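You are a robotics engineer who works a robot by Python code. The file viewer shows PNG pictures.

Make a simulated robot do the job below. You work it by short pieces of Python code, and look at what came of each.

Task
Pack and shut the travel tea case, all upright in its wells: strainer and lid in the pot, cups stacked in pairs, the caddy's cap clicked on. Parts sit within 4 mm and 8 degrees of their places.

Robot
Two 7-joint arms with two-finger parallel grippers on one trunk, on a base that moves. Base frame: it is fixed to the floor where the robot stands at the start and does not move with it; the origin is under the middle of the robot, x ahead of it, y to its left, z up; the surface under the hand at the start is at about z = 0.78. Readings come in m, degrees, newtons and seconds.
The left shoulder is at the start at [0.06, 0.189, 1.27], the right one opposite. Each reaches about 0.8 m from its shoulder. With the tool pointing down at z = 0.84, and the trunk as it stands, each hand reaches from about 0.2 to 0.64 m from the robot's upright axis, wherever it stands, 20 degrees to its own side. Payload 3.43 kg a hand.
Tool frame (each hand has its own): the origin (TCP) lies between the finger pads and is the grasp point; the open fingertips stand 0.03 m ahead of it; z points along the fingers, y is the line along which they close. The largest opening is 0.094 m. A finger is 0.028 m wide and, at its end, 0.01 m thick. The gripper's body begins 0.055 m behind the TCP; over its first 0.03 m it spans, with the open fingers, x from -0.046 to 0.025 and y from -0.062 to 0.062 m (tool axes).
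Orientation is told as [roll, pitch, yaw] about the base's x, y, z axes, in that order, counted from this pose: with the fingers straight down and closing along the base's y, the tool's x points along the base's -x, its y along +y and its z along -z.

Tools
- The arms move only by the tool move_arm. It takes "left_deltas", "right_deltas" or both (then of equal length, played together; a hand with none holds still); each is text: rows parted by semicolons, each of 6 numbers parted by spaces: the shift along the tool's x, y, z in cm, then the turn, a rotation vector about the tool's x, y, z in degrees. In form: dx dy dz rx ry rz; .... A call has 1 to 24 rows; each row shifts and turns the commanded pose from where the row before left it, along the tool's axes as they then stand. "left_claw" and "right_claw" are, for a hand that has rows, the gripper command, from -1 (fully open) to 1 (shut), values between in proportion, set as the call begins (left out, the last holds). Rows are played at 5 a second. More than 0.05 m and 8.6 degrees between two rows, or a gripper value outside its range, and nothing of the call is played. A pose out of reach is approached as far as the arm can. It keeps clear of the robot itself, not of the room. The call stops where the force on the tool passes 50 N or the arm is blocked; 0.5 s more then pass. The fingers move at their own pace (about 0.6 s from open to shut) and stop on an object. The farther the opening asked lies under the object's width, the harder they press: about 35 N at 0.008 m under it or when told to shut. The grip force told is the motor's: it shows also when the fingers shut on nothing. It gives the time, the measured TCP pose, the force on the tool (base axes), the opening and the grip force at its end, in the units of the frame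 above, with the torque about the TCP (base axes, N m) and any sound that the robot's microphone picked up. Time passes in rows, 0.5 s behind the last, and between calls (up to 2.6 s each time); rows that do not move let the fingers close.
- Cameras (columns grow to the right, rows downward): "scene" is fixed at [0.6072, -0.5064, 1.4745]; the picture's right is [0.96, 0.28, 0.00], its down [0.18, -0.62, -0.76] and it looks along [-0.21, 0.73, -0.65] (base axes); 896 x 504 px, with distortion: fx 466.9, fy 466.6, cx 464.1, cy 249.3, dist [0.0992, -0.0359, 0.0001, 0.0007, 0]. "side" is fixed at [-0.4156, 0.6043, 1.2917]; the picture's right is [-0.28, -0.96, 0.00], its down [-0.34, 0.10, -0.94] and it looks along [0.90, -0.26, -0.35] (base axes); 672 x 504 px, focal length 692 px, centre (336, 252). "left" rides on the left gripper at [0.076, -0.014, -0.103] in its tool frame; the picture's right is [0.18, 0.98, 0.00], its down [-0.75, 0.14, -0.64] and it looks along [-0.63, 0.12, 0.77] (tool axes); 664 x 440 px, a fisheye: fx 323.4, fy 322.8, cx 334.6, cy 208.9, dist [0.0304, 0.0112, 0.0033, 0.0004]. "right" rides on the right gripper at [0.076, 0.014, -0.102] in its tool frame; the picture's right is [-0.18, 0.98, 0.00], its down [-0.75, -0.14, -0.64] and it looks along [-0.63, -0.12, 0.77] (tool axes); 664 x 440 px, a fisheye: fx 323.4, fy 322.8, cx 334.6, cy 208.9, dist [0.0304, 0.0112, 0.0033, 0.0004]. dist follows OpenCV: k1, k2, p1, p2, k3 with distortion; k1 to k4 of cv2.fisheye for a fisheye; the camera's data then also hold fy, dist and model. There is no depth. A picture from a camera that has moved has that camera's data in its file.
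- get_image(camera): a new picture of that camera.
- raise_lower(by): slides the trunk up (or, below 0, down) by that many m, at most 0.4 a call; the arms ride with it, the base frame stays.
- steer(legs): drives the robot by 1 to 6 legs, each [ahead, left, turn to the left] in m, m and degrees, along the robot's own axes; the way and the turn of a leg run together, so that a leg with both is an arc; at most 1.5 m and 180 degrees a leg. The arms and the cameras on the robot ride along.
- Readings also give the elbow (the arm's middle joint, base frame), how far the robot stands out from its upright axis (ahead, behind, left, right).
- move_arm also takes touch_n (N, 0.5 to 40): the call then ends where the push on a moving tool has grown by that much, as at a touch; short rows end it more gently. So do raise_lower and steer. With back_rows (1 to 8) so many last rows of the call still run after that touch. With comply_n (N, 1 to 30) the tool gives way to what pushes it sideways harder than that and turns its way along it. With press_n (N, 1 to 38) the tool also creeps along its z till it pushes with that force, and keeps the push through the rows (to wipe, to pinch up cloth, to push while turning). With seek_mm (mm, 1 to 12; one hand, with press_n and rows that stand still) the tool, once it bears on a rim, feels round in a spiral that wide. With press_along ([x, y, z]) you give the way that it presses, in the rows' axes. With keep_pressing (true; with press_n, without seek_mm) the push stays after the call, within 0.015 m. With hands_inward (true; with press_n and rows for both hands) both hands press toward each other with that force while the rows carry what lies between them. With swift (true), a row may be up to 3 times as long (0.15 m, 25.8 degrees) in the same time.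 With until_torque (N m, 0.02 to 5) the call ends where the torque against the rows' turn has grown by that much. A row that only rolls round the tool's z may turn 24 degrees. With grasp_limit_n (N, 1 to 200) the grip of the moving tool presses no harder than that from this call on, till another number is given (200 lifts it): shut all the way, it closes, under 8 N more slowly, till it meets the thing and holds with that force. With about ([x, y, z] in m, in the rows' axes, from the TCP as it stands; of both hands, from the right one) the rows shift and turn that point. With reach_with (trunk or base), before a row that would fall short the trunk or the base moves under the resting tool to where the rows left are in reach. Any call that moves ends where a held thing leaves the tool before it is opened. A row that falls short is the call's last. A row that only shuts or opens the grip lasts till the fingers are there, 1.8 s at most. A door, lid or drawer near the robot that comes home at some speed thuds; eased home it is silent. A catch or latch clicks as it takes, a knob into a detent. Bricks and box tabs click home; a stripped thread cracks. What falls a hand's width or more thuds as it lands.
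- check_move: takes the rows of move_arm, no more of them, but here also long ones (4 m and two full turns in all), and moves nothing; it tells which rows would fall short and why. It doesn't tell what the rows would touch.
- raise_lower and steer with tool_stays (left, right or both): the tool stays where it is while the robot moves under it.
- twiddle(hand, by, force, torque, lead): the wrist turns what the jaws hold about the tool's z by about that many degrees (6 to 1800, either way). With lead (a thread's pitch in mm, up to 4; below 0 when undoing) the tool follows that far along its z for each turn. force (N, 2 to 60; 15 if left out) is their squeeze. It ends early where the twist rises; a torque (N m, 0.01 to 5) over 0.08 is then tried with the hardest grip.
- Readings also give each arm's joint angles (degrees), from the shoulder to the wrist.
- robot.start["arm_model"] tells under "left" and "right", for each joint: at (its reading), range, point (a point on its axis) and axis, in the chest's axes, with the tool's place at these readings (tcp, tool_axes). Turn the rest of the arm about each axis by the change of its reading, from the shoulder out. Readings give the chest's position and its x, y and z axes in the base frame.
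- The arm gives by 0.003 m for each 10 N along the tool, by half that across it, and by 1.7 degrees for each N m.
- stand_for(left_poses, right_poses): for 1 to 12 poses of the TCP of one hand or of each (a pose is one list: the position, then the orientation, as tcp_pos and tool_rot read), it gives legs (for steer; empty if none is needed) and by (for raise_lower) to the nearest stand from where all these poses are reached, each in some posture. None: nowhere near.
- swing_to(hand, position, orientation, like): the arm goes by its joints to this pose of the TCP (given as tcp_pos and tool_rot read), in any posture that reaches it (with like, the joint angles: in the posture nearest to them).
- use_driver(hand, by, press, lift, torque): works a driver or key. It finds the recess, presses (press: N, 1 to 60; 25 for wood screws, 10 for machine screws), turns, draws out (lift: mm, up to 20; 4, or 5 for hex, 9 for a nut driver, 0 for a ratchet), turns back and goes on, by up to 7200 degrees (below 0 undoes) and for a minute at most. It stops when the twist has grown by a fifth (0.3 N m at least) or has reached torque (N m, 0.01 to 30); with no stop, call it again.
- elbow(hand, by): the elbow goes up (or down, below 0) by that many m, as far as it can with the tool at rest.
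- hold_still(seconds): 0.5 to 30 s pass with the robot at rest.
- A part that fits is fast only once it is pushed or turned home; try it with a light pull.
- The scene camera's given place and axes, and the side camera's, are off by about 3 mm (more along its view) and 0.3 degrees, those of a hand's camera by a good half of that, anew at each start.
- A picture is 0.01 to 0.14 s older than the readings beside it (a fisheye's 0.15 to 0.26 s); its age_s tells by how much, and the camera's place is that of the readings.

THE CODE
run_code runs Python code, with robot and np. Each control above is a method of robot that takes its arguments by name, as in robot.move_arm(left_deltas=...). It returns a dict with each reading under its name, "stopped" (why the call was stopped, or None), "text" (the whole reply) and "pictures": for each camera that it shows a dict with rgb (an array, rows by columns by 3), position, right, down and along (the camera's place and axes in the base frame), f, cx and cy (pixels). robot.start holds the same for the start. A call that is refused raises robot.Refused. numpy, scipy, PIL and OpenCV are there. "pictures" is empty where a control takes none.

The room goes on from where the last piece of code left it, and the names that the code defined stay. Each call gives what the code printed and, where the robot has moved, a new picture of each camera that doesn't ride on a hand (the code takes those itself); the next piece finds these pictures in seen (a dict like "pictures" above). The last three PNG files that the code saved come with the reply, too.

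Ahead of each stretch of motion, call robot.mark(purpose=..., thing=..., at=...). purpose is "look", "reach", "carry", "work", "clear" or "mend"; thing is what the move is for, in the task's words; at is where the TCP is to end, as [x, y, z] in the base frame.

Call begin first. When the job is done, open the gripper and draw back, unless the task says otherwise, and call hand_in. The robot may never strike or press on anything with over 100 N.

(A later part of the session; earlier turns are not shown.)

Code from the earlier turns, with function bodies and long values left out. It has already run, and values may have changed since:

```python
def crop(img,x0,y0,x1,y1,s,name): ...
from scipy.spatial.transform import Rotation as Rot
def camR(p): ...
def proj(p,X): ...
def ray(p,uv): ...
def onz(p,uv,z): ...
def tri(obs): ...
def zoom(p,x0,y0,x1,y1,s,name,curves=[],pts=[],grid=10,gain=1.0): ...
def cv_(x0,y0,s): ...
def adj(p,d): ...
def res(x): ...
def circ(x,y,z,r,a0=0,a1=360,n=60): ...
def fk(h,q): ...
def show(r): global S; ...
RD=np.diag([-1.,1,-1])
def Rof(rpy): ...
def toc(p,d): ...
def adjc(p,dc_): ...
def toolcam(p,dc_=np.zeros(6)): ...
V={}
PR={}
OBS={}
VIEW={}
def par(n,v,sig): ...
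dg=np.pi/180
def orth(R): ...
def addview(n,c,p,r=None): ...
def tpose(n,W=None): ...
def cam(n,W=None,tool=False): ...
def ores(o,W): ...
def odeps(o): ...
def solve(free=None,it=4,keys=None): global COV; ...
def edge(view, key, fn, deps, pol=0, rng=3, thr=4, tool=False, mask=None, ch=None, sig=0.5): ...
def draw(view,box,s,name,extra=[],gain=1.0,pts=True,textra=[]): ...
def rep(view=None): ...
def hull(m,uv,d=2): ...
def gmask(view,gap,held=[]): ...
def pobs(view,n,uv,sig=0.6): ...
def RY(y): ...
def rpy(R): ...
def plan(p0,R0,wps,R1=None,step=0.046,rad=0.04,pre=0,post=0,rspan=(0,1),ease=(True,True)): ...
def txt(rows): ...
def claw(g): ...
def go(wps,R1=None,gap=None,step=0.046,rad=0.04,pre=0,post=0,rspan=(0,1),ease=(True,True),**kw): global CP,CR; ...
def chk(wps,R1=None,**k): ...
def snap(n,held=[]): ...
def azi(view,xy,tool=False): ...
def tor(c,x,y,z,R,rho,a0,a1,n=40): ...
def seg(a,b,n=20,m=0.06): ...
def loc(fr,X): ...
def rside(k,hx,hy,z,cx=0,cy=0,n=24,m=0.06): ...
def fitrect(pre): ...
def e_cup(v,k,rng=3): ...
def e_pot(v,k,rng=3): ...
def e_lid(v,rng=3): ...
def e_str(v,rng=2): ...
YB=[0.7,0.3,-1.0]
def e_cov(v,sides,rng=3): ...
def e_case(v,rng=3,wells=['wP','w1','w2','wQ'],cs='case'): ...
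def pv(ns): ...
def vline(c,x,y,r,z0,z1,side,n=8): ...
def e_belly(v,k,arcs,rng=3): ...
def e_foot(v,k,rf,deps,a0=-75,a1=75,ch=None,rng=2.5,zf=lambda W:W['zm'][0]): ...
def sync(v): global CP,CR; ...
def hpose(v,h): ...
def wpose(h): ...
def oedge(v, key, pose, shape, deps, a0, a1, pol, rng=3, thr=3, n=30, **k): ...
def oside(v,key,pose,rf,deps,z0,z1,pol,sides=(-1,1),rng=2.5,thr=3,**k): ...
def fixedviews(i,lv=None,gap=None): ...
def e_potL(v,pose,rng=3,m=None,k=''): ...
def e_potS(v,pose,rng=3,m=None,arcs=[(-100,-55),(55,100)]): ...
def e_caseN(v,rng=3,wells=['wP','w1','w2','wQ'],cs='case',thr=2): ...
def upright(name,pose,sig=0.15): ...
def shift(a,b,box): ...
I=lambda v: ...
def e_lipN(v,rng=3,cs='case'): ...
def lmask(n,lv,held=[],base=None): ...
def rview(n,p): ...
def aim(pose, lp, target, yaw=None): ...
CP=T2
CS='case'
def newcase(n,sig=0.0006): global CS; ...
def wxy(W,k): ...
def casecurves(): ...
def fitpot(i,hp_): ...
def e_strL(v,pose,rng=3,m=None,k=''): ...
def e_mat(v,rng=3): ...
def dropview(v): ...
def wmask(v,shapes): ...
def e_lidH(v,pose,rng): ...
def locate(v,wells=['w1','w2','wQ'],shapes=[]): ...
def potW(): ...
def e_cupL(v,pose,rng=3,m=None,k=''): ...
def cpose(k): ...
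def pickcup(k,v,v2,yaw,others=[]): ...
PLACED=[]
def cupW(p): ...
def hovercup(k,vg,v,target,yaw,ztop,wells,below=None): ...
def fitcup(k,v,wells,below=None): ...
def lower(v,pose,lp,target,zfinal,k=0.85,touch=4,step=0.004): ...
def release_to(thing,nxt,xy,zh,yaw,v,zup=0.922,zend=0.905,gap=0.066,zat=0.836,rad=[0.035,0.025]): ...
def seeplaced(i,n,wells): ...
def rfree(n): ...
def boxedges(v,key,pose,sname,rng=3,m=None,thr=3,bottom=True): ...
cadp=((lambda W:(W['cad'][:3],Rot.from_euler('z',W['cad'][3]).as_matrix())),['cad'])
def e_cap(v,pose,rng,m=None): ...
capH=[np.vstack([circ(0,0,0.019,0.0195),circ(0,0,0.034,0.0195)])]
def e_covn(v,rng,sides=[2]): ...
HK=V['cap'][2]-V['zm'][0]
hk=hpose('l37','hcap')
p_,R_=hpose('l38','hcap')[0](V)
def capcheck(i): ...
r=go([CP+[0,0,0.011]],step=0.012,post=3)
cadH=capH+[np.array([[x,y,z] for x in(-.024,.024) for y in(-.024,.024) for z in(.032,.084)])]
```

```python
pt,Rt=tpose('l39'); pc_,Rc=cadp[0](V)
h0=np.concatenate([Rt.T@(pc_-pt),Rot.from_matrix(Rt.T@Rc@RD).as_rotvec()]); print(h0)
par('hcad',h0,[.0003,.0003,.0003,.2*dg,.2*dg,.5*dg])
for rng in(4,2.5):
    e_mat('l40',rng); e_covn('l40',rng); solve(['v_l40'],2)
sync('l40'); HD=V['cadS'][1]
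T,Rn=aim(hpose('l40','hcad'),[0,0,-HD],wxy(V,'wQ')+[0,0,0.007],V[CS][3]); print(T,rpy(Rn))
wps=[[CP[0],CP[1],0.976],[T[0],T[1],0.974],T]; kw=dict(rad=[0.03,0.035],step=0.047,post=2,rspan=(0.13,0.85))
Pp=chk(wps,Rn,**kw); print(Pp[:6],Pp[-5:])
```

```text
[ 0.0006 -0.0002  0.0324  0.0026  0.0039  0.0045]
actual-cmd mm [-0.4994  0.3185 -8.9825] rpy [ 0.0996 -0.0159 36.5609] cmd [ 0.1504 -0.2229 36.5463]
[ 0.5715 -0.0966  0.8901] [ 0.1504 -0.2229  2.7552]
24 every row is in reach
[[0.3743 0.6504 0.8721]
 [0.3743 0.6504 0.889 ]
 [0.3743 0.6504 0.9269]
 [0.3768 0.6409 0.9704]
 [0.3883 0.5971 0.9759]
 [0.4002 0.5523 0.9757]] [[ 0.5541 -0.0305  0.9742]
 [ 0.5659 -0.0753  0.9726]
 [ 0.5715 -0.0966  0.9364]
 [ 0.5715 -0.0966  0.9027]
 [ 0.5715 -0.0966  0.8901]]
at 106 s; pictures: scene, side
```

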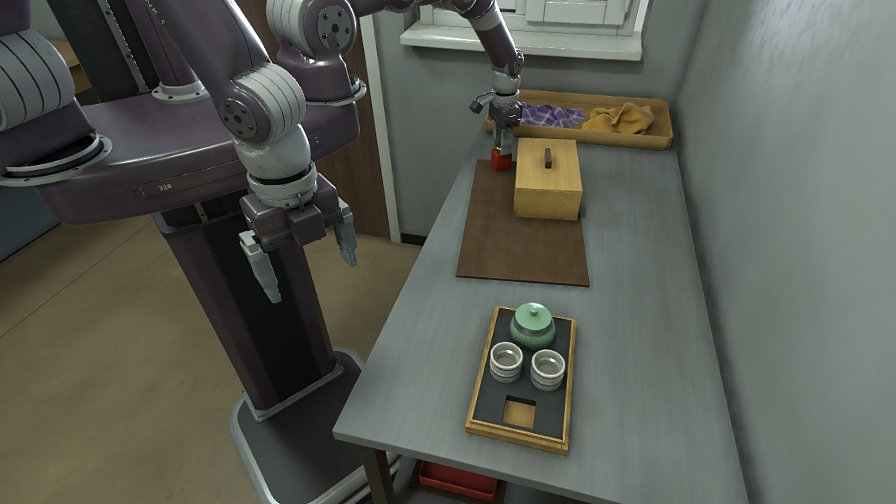

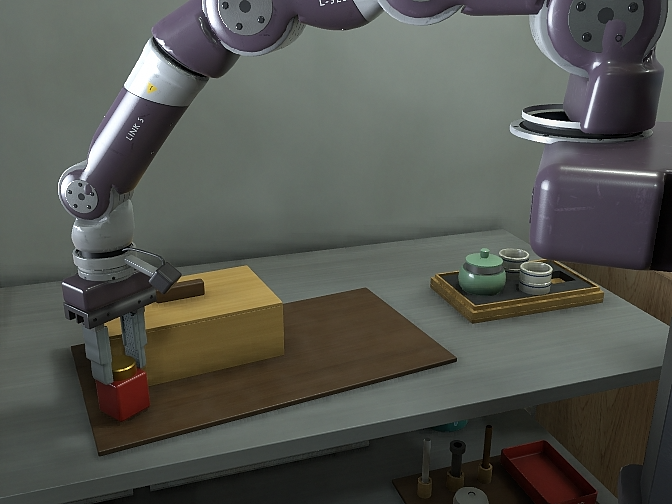

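```python
robot.mark(purpose='carry',thing='caddy',at=[float(T[0]),float(T[1]),float(T[2]-0.021)])
r=go(wps,Rn,**kw)
snap('l41',cadH); fixedviews(41,'l41'); print(shift(I('l40'),I('l41'),(303,82,380,120)))
par('hcad41',V['hcad'],.05); OBS['tie41']={'raw':lambda W:(W['hcad41']-W['hcad'])/np.array([.0002,.0001,.0002,.1*dg,.3*dg,1*dg]),'deps':['hcad41','hcad']}
hd=hpose('l41','hcad41'); wmask('l41',[potW()]+[cupW(V[n]) for n in PLACED])
for rng in(4,2.5):
    e_caseN('l41',rng,['wQ'],CS); e_lipN('l41',rng,CS)
    m=VIEW['l41']['fmask'].copy(); hull(m,proj(cam('l41',None,True),capH[0])); boxedges('l41','cad',hd,'cadS',2.5,m)
    solve(it=1)
rep('l41'); pv(['v_l41','hcad','hcad41',CS,'wQ','cadS']); p_,R_=hd[0](V)
print('foot',p_+R_@[0,0,-HD],'tilt',np.degrees(R_[:2,2]),'yaw',np.degrees(np.arctan2(R_[1,0],R_[0,0])),np.degrees(V[CS][3]),wxy(V,'wQ'))
draw('l41',(130,0,560,270),3,'a.png',gain=1.5); draw('l41',(270,45,410,150),8,'b.png',gain=1.6,pts=False)
zoom(cam('sc41'),480,360,570,450,10,'c.png',casecurves()[3:4]+[np.vstack([rside(k,.0226,.0226,-HD+.002,m=0) for k in range(4)])@R_.T+p_],gain=1.4)
```

```text
rows 24 aim [ 0.5715 -0.0966  0.8901]
t 111.2 stopped None pos [0.5707, -0.0974, 0.8899] rot [0.5, -0.1, 2.7] F [-1.2, 0.3, -0.5] T [0.03, -0.02, 0.01] gap 0.038 grip 34.8
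   | left_mean force: [0.02, 0.08, -1.08]
   | right_mean force: [0.0, -0.01, 0.13]
   | left joints allow a turn about the tool's z of: [210.0, -130.0]
(array([6.74, 2.32], dtype=float32), 0.96)
cad21:20/0.11 cad23:20/0.08 cad25:20/0.06 lipi0:18/0.17 lipi1:16/0.11 lipi2:52/0.04 lipi3:32/0.17
v_l41 [-0.0257 -0.1391 -0.448 ] [-0.0125 -0.0131  0.0125] [0.2975 0.3201 0.3458]
hcad [ 0.0008 -0.0001  0.0324  0.0034  0.0043  0.0048] [0.2264 0.1589 0.2856 2.9017 3.2526 7.9339]
hcad41 [ 0.0008 -0.0001  0.0324  0.0036  0.0052  0.006 ] [0.2217 0.1417 0.3352 3.0574 4.7589 7.1108]
c2 [ 0.5672 -0.0119  0.7996  0.0436] [0.2397 0.2257 0.4358 0.7889]
wQ [ 0.0001 -0.085   0.0238] [0.0552 0.081  0.0272]
cadS [0.0227 0.0513 0.0037] [0.0851 0.2086 0.3235]
foot [ 0.5692 -0.0978  0.8058] tilt [ 0.2003 -0.317 ] yaw 2.3077538346976634 2.498414717885606 [ 0.571  -0.0968  0.7996]
at 111 s; pictures: scene, side, a.png, b.png, c.png
```

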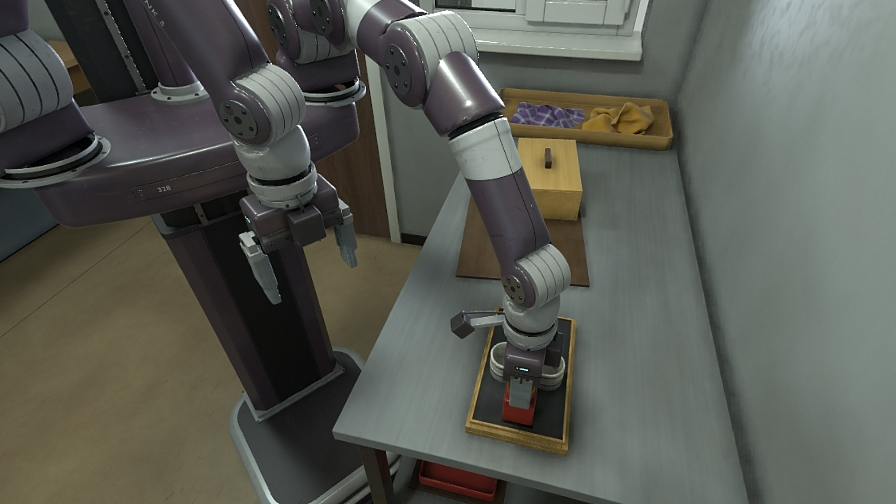

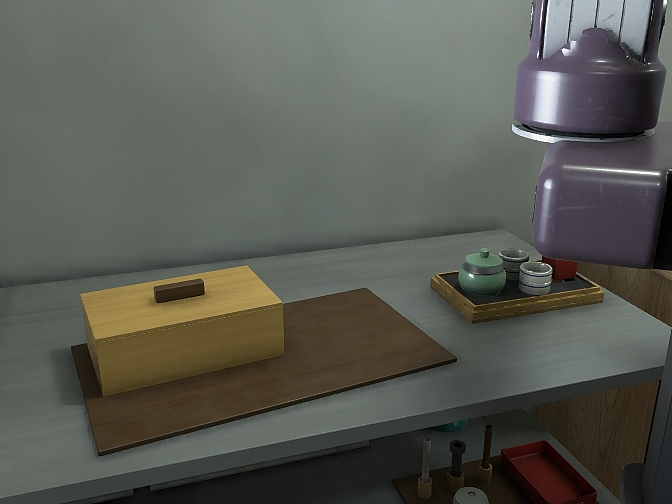

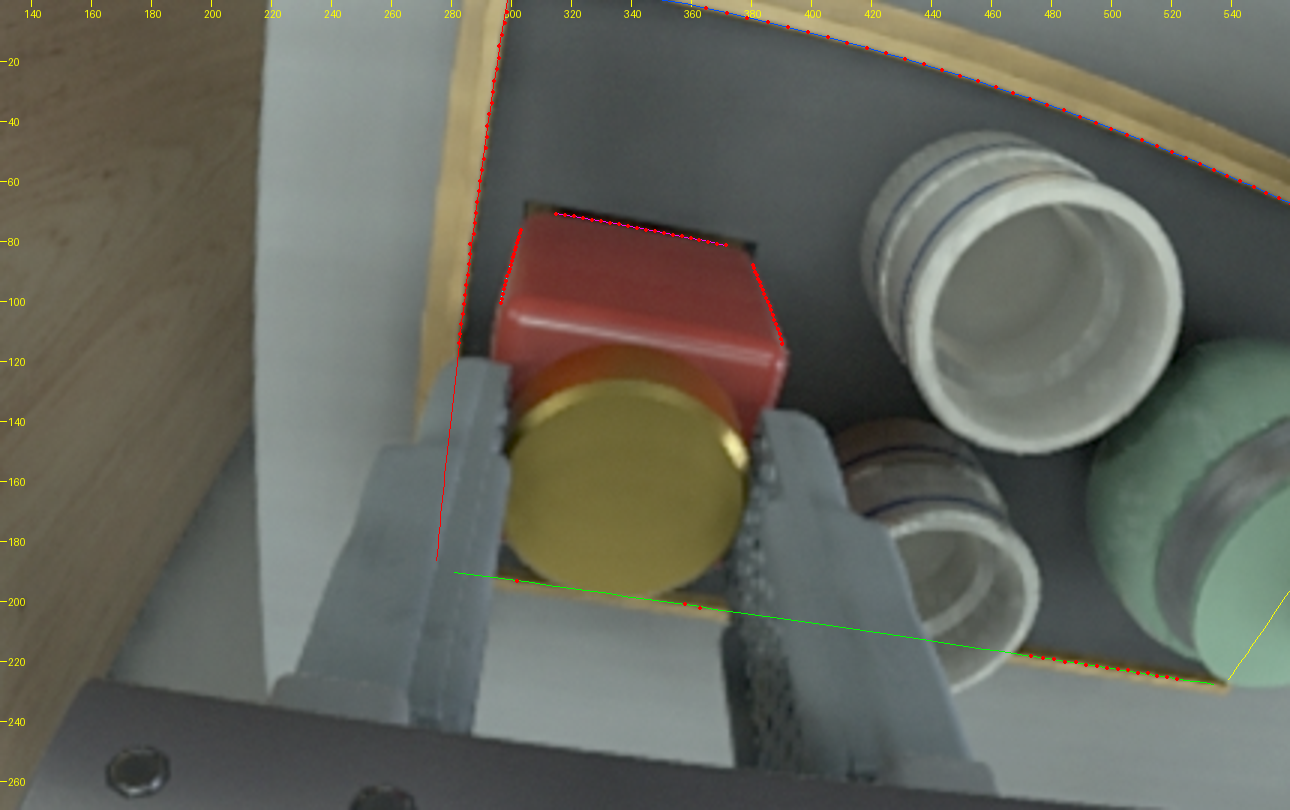

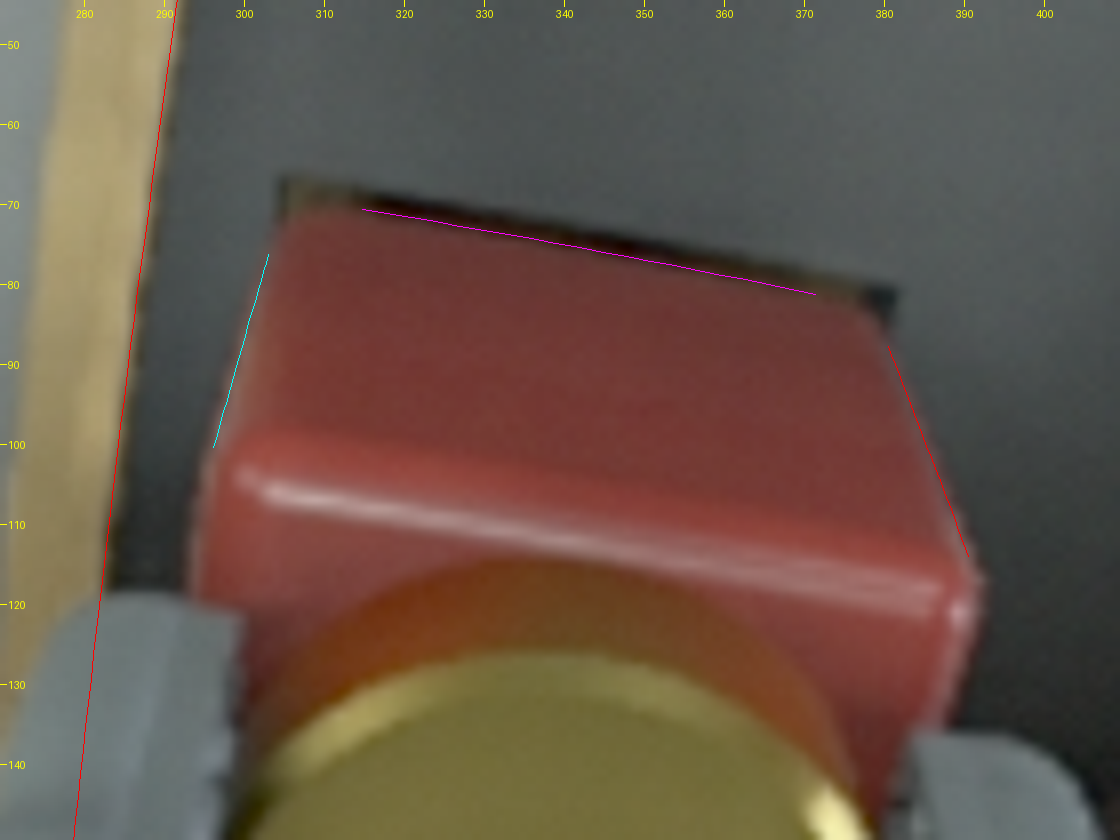

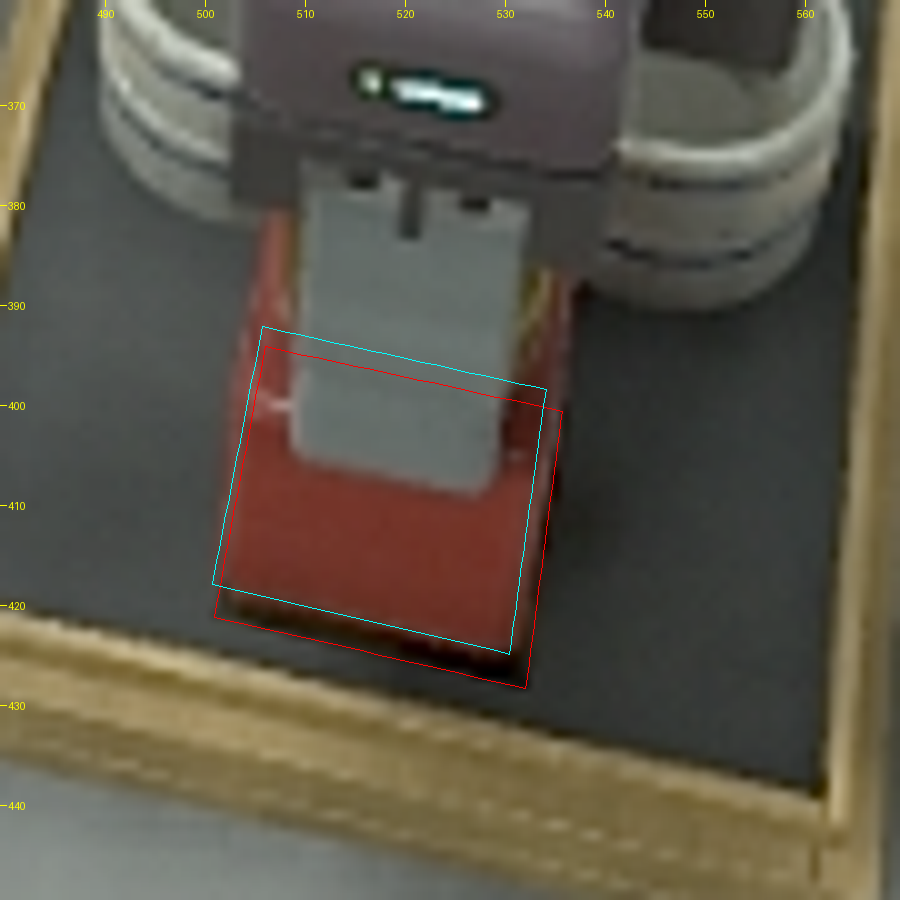

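```python
for it in range(2):
    boxedges('sc41','cad',hd,'cadS',2.5,VIEW['sc41']['fmask'])
    print({k[1]:np.round(np.median(ores(o,V)*o['sig']),2) for k,o in OBS.items() if o.get('view')=='sc41'})
    edge('l41','wQ2',lambda W:loc(W[CS],rside(2,W['wQ'][2],W['wQ'][2],0,*W['wQ'][:2],n=20,m=.1)),[CS,'wQ'],1,2,2,ch=[0,.3,.7],mask=False)
    solve(it=1)
rep('l41'); p_,R_=hd[0](V)
print('foot',p_+R_@[0,0,-HD],'tilt',np.degrees(R_[:2,2]),'yaw',np.degrees(np.arctan2(R_[1,0],R_[0,0])),np.degrees(V[CS][3]),wxy(V,'wQ'))
draw('sc41',(490,375,550,435),15,'a.png',gain=1.4)
```

```text
{'cad30': np.float64(-0.62), 'cad32': np.float64(0.45), 'cad35': np.float64(-0.59), 'cad40': np.float64(-1.02), 'cad42': np.float64(0.31)}
{'cad30': np.float64(-0.15), 'cad32': np.float64(0.14), 'cad35': np.float64(-0.16), 'cad40': np.float64(-0.57), 'cad42': np.float64(-0.08)}
cad21:20/0.13 cad23:20/0.10 cad25:20/0.11 lipi0:18/0.13 lipi1:16/0.09 lipi2:52/0.06 lipi3:32/0.17 wQ2:20/0.15
foot [ 0.5695 -0.0975  0.8051] tilt [ 0.2925 -0.4146] yaw 2.7491158687805806 2.5108494051986483 [ 0.5709 -0.0966  0.8001]
at 111 s; pictures: a.png
```

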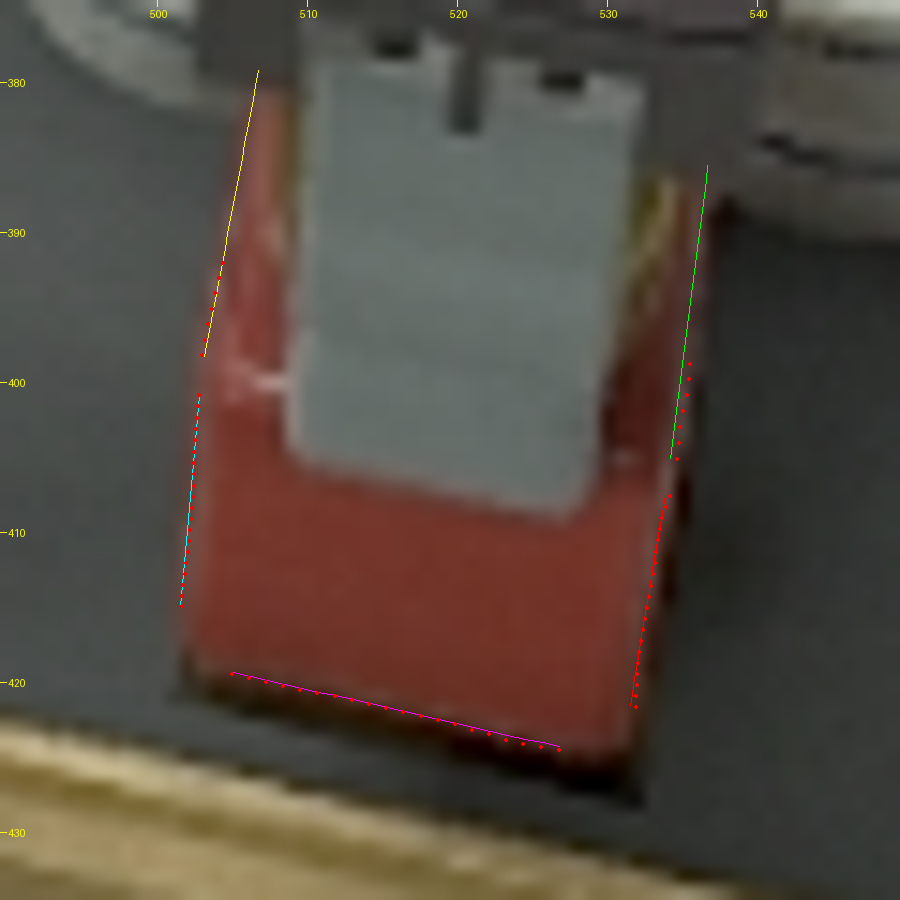

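```python
r=lower('l41',hd,[0,0,-HD],wxy(V,'wQ')+[-0.0002,0,0],V[CS][2]-0.015,k=1.0,step=0.0035)
snap('l42',cadH); fixedviews(42,'l42'); locate('l42',[],[cupW(V[n]) for n in PLACED]); p_,R_=hpose('l42','hcad41')[0](V); print('foot',p_+R_@[0,0,-HD],wxy(V,'wQ'))
zoom(cam('l42'),270,60,410,220,7,'a.png',gain=1.5); zoom(cam('sc42'),480,360,570,450,10,'b.png',gain=1.4)
```

```text
actual-cmd mm [-1.2836 -1.5632 -1.1155] rpy [ 0.6249 -0.0893  2.6616] cmd [ 0.1504 -0.2229  2.7552]
corr mm [1.2304 0.8374]
rows 10 aim [ 0.5715 -0.0973  0.869 ]
t 113.4 stopped stopped in row 9 (left hand): the force on the tool changed by as much as was asked; the commanded pose now lies on the row's line, as far along as the tool got pos [0.5712, -0.0963, 0.8717] rot [0.4, -0.2, 2.7] F [0.3, -1.4, 1.1] T [-0.06, -0.02, 0.01] gap 0.038 grip 35.1
   | left joints allow a turn about the tool's z of: [210.0, -130.0]
   | stopped in row 9 (left hand): the force on the tool changed by as much as was asked; the commanded pose now lies on the row's line, as far along as the tool got
foot [ 0.5707 -0.0965  0.7861] [ 0.5709 -0.0966  0.8001]
at 113 s; pictures: scene, side, a.png, b.png
```

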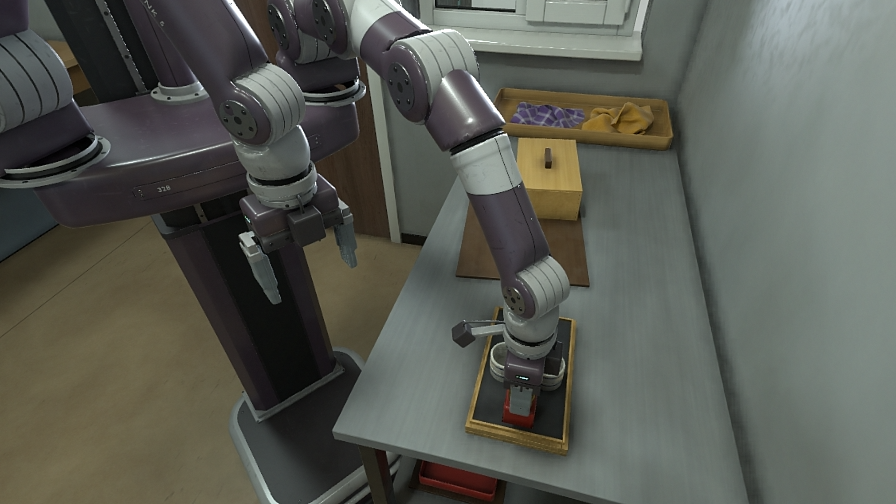

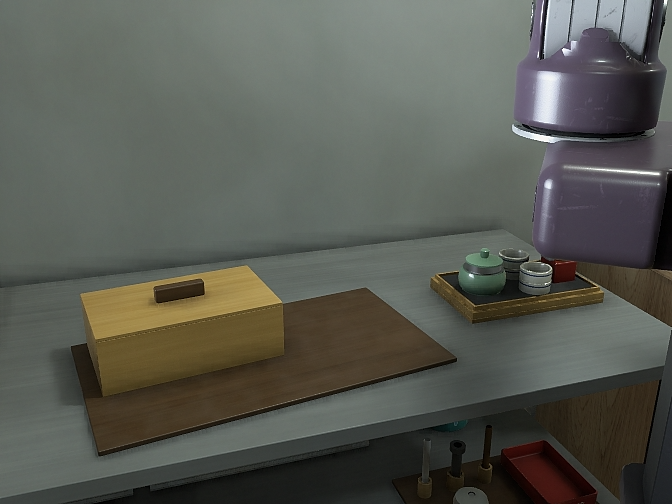

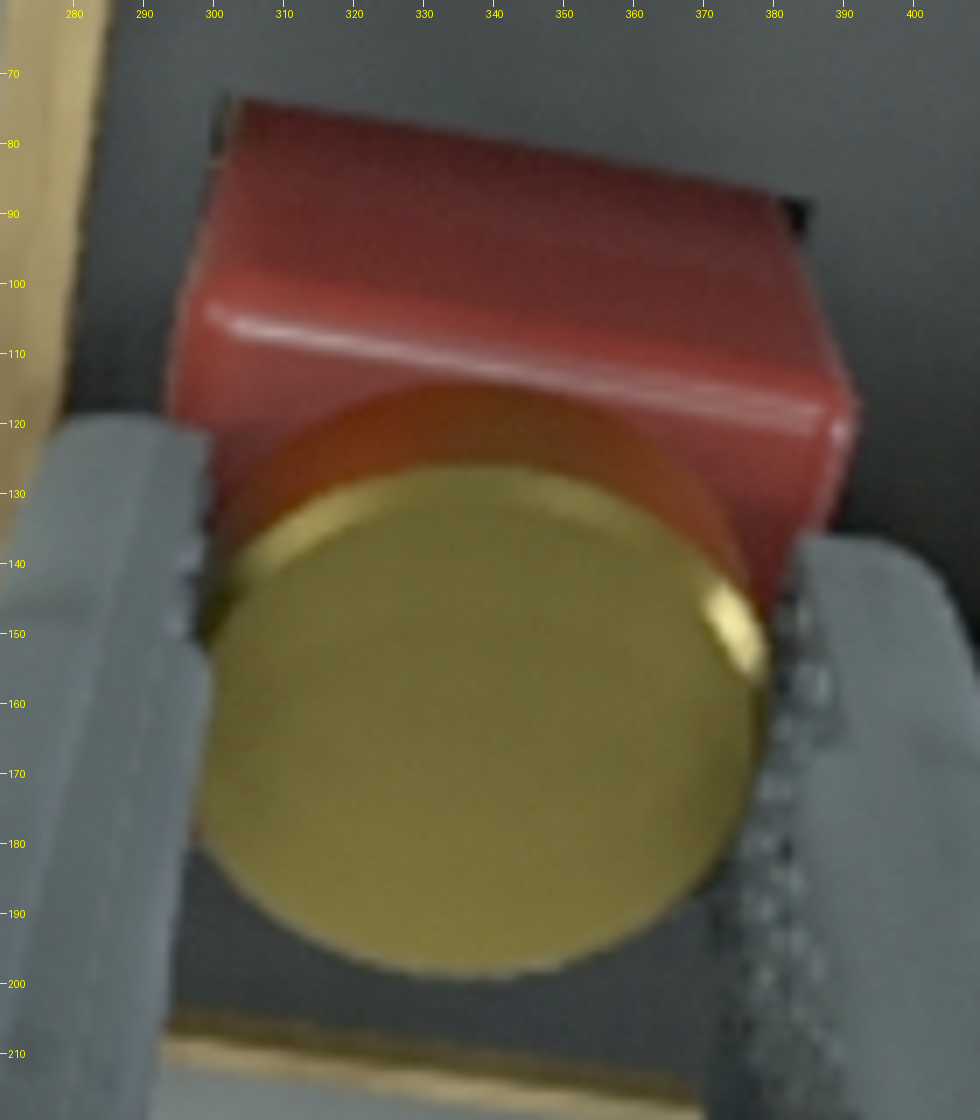

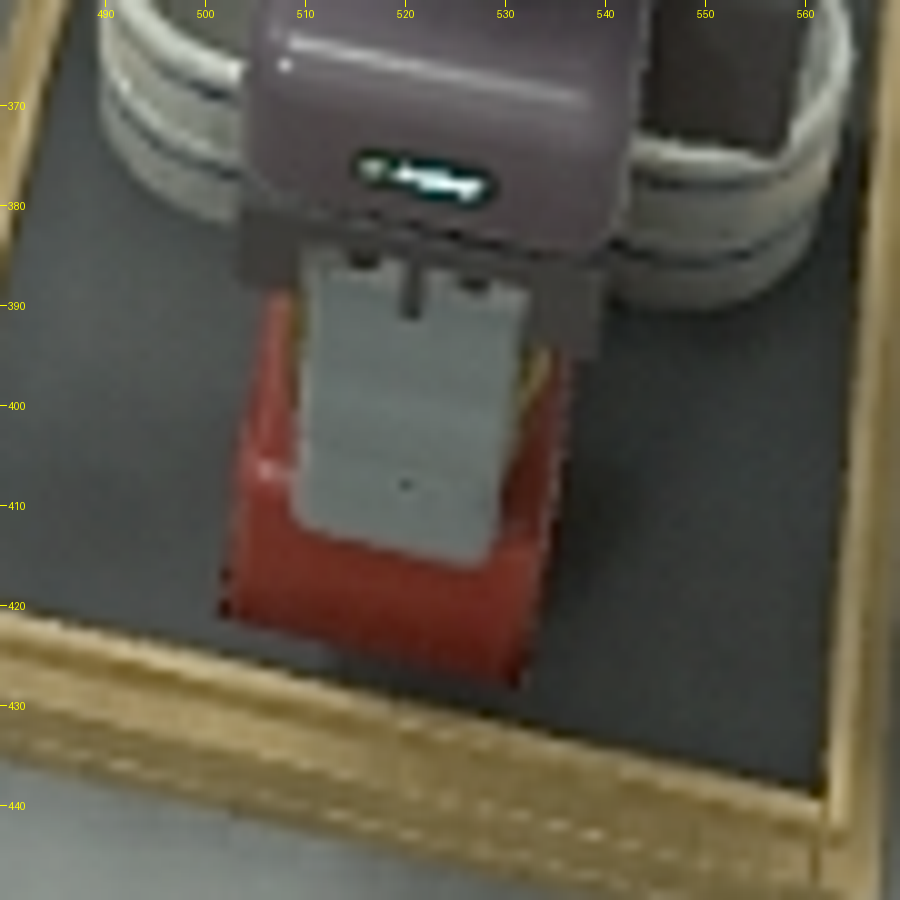

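```python
par('cad2',[*p_,V[CS][3]],[.003,.003,.003,.05]); sync('l42')
cy_=np.degrees(V['cov'][3])-90; print(V['cov'],V['handle'],cy_)
chk([[CP[0],CP[1],0.935],[*V['cov'][:2],0.965],[*V['cov'][:2],0.934]],RY(cy_),rad=[0.03,0.025],post=2,rspan=(0.15,0.9))
release_to('caddy','case cover',V['cov'][:2],0.934,cy_,43,zup=0.935,zend=0.965,gap=0.05,zat=0.904,rad=[0.03,0.025])
zoom(cam('l43'),0,0,664,300,2,'a.png',[loc(V['cov'],np.vstack([rside(k,*V['covS'],0,m=0) for k in range(4)]))],grid=20)
zoom(cam('sd43'),420,225,615,335,6,'b.png',gain=1.3); zoom(cam('sc43'),455,290,595,465,6,'c.png',gain=1.2)
```

```text
actual-cmd mm [-0.1519  0.4456  1.0405] rpy [ 0.4255 -0.2207  2.6614] cmd [ 0.6249 -0.0893  2.6616]
[0.5104 0.5645 0.8706 0.1684] [0.5098 0.5649 0.8926 0.0007] -80.35051599467747
20 every row is in reach
t 114.2 stopped None pos [0.5714, -0.0967, 0.8715] rot [0.4, -0.1, 2.7] F [-0.2, 1.0, 0.2] T [0.0, -0.01, 0.01] gap 0.0498 grip 0.0
   | left_mean force: [0.11, 0.3, 0.11]
   | right_mean force: [0.12, 0.22, 0.19]
   | left joints allow a turn about the tool's z of: [210.0, -130.0]
rows 20 aim [0.5104 0.5645 0.934 ]
t 118.4 stopped None pos [0.5107, 0.5654, 0.9355] rot [0.0, 0.2, -80.2] F [0.5, -0.3, -0.9] T [-0.01, 0.02, 0.01] gap 0.0498 grip 0.0
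   | left_mean force: [0.03, 0.17, -0.09]
   | right_mean force: [0.05, 0.11, -0.3]
   | left joints allow a turn about the tool's z of: [40.0, -300.0]
at 118 s; pictures: scene, side, a.png, b.png, c.png
```

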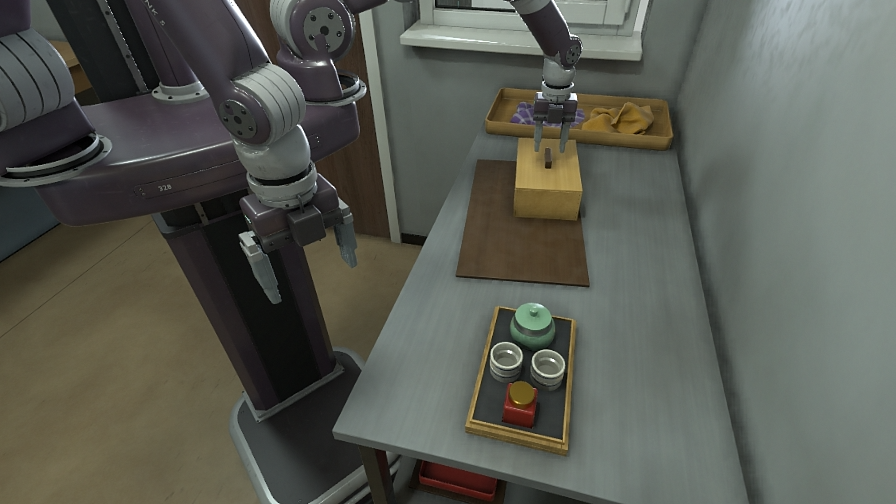

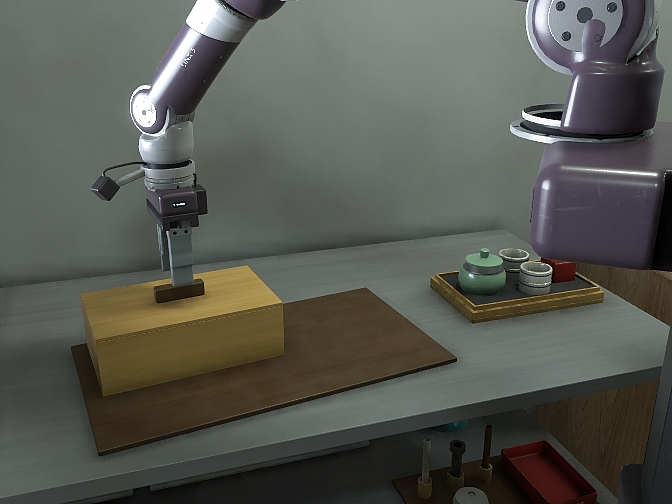

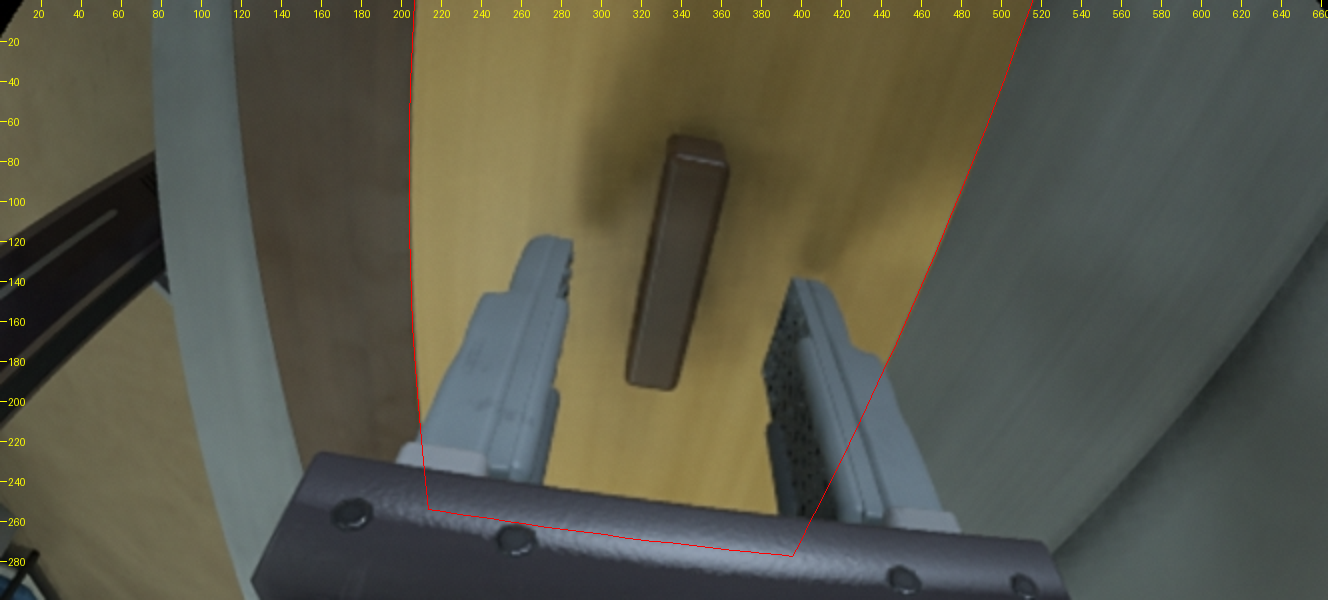

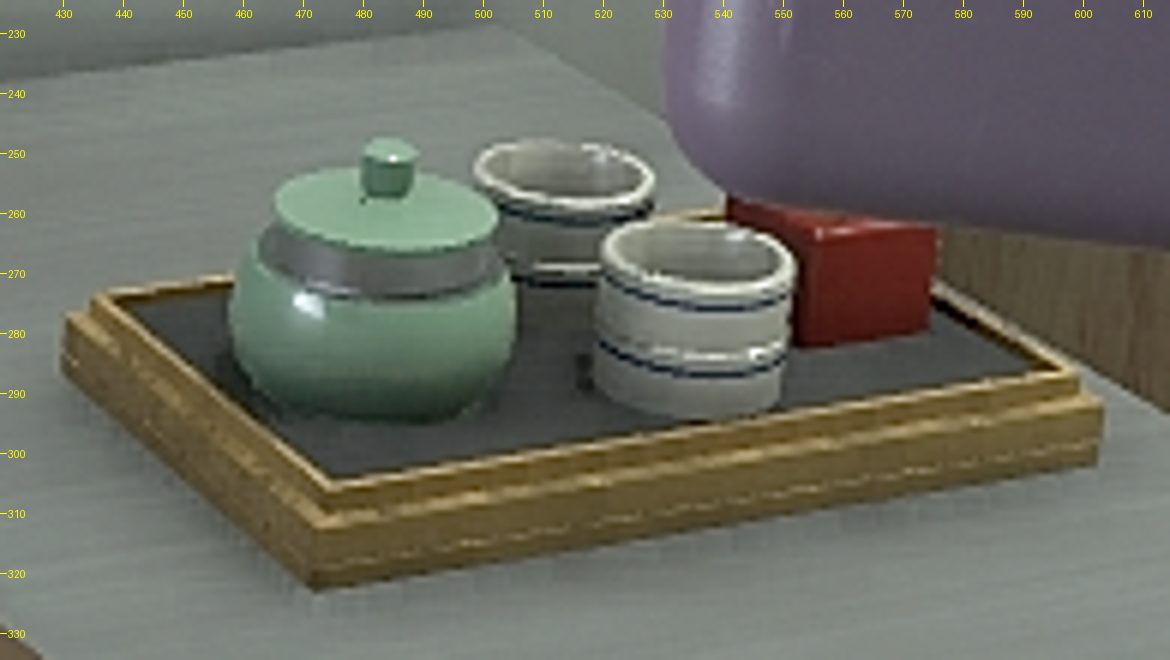

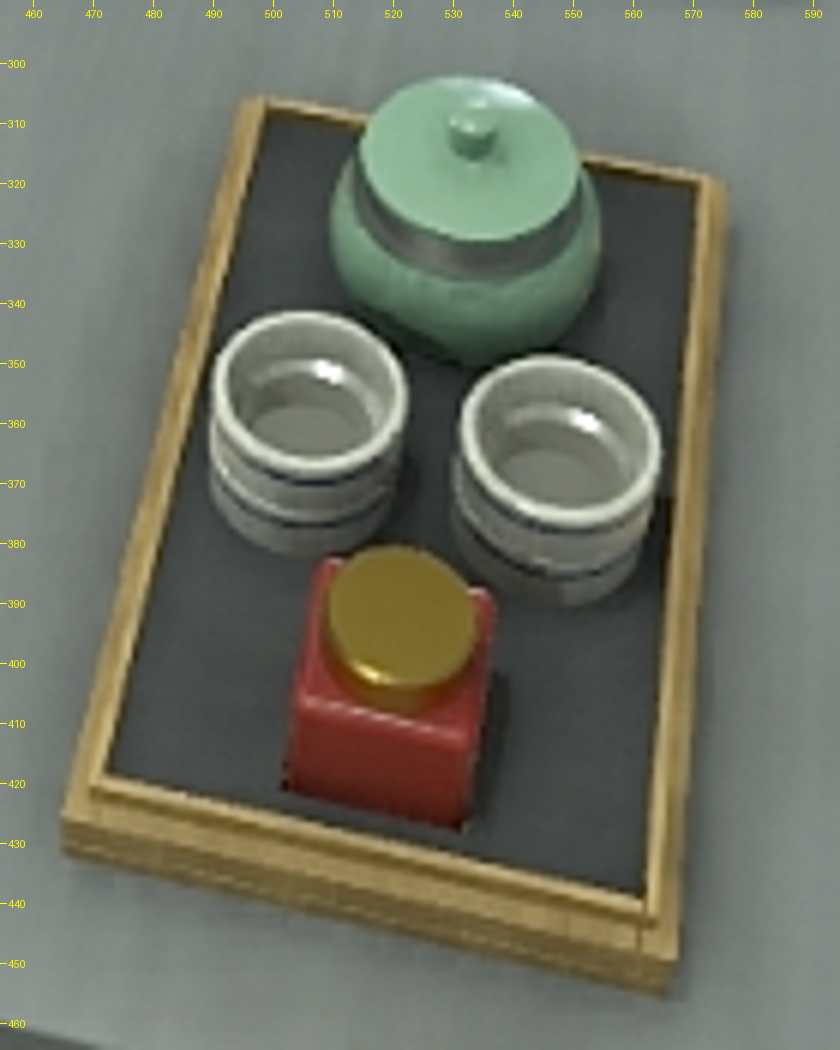

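```python
def box2(v,key,pose,shape,deps,pol,ch,rng=3,m=None,thr=3,skip=[],n=30):
    # shape(W)->(hx,hy,ztop,zbottom,rounding)
    f,pd=pose; p_,R_=f(V); c=R_.T@(cam(v)['position']-p_); hx,hy,z1,z0,rho=shape(V)
    N=[np.array(n_,float) for n_ in[(1,0,0),(0,1,0),(-1,0,0),(0,-1,0),(0,0,1),(0,0,-1)]]; vis=[c@n_>o for n_,o in zip(N,[hx,hy,hx,hy,z1,-z0])]
    for i in range(6):
        for j in range(6):
            if vis[i] and not vis[j] and abs(N[i]@N[j])<.5 and '%d%d'%(i,j) not in skip:
                def fn(W,i=i,j=j):
                    hx,hy,z1,z0,rho=shape(W); ex=np.array([hx-rho,hy-rho,(z1-z0)/2-rho]); t=np.cross(N[i],N[j]); mid=(N[i]+N[j])*ex+[0,0,(z1+z0)/2]
                    X=seg(mid-t*ex,mid+t*ex,n,.05); nn=np.cross(t,c-mid); nn/=np.linalg.norm(nn); nn*=np.sign(nn@(N[i]+N[j]))
                    p2,R2=f(W); return (X+rho*nn)@R2.T+p2
                edge(v,key+'%d%d'%(i,j),fn,pd+deps,pol,rng,thr,ch=ch,mask=m)
def fpose(n): return (lambda W:(W[n][:3],Rot.from_euler('z',W[n][3]).as_matrix())),[n]
par('hanS',[0.007,0.033,0.022,0.002],[.002,.003,.002,.001]); par('covH',[0.084],.002)
hsh=lambda W:(W['hanS'][0],W['hanS'][1],W['hanS'][2],0,W['hanS'][3]); csh=lambda W:(*W['covS'],0,-W['covH'][0],0)
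for rng in(5,2.5):
    for v in['l43','l37','l1','sd0','sc0']: box2(v,'han',fpose('cov'),hsh,['hanS'],1,None,min(rng,3) if v[0]=='s' else rng,n=14)
    e_covn('l43',rng,[0,2]); e_mat('l43',rng)
    for v in['sd43','sc43']: box2(v,'cv',fpose('cov'),csh,['covS','covH'],-1,YB,2.5)
    solve(it=1)
rep('l43'); pv(['v_l43','cov','covS','covH','hanS']); sync('l43')
draw('l43',(180,0,540,270),3,'a.png')
cy_=np.degrees(V['cov'][3])-90; assert np.linalg.norm(CP[:2]-V['cov'][:2])<0.004
r=go([[*V['cov'][:2],V['cov'][2]+0.034]],RY(cy_),gap=0.032,step=0.014)
show(robot.move_arm(left_deltas='0 0 0 0 0 0',left_claw=1))
snap('l44'); fixedviews(44,'l44')
zoom(cam('l44'),0,0,664,300,2,'b.png',grid=20); zoom(cam('sd44'),130,240,230,320,10,'c.png')
```

```text
han10:14/0.18 han15:14/0.51 han23:14/0.36 han25:14/0.26 han40:14/0.14 han43:14/0.34 covt0:16/0.13 covt2:27/0.11 mat-+mat--:21/0.36
v_l43 [-0.0914 -0.0303  0.5876] [-0.0523  0.1772  0.0352] [0.2839 0.3251 0.2728]
cov [0.5105 0.5644 0.8707 0.1678] [0.2728 0.2453 0.3946 0.8656]
covS [0.0769 0.1268] [0.0866 0.1212]
covH [0.0838] [0.2287]
hanS [0.0078 0.0348 0.0225 0.0034] [0.059  0.0891 0.1722 0.2728]
actual-cmd mm [-0.2235  1.3975  2.0997] rpy [ -0.1481   0.0762 -80.1475] cmd [  0.       0.     -80.3505]
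rows 4 aim [0.5105 0.5644 0.9047]
t 120.4 stopped None pos [0.5109, 0.563, 0.9047] rot [0.2, 0.0, -80.7] F [0.3, 0.0, 0.4] T [0.02, -0.01, -0.02] gap 0.0319 grip 0.0
   | left joints allow a turn about the tool's z of: [40.0, -300.0]
t 120.9 stopped None pos [0.5111, 0.5632, 0.905] rot [0.1, 0.0, -80.5] F [-1.0, 0.1, -0.1] T [-0.08, -0.04, 0.05] gap 0.0156 grip 35.3
   | left_mean force: [0.29, 0.14, 0.0]
   | right_mean force: [-0.42, 0.05, 0.28]
   | left joints allow a turn about the tool's z of: [40.0, -300.0]
at 121 s; pictures: scene, side, a.png, b.png, c.png
```

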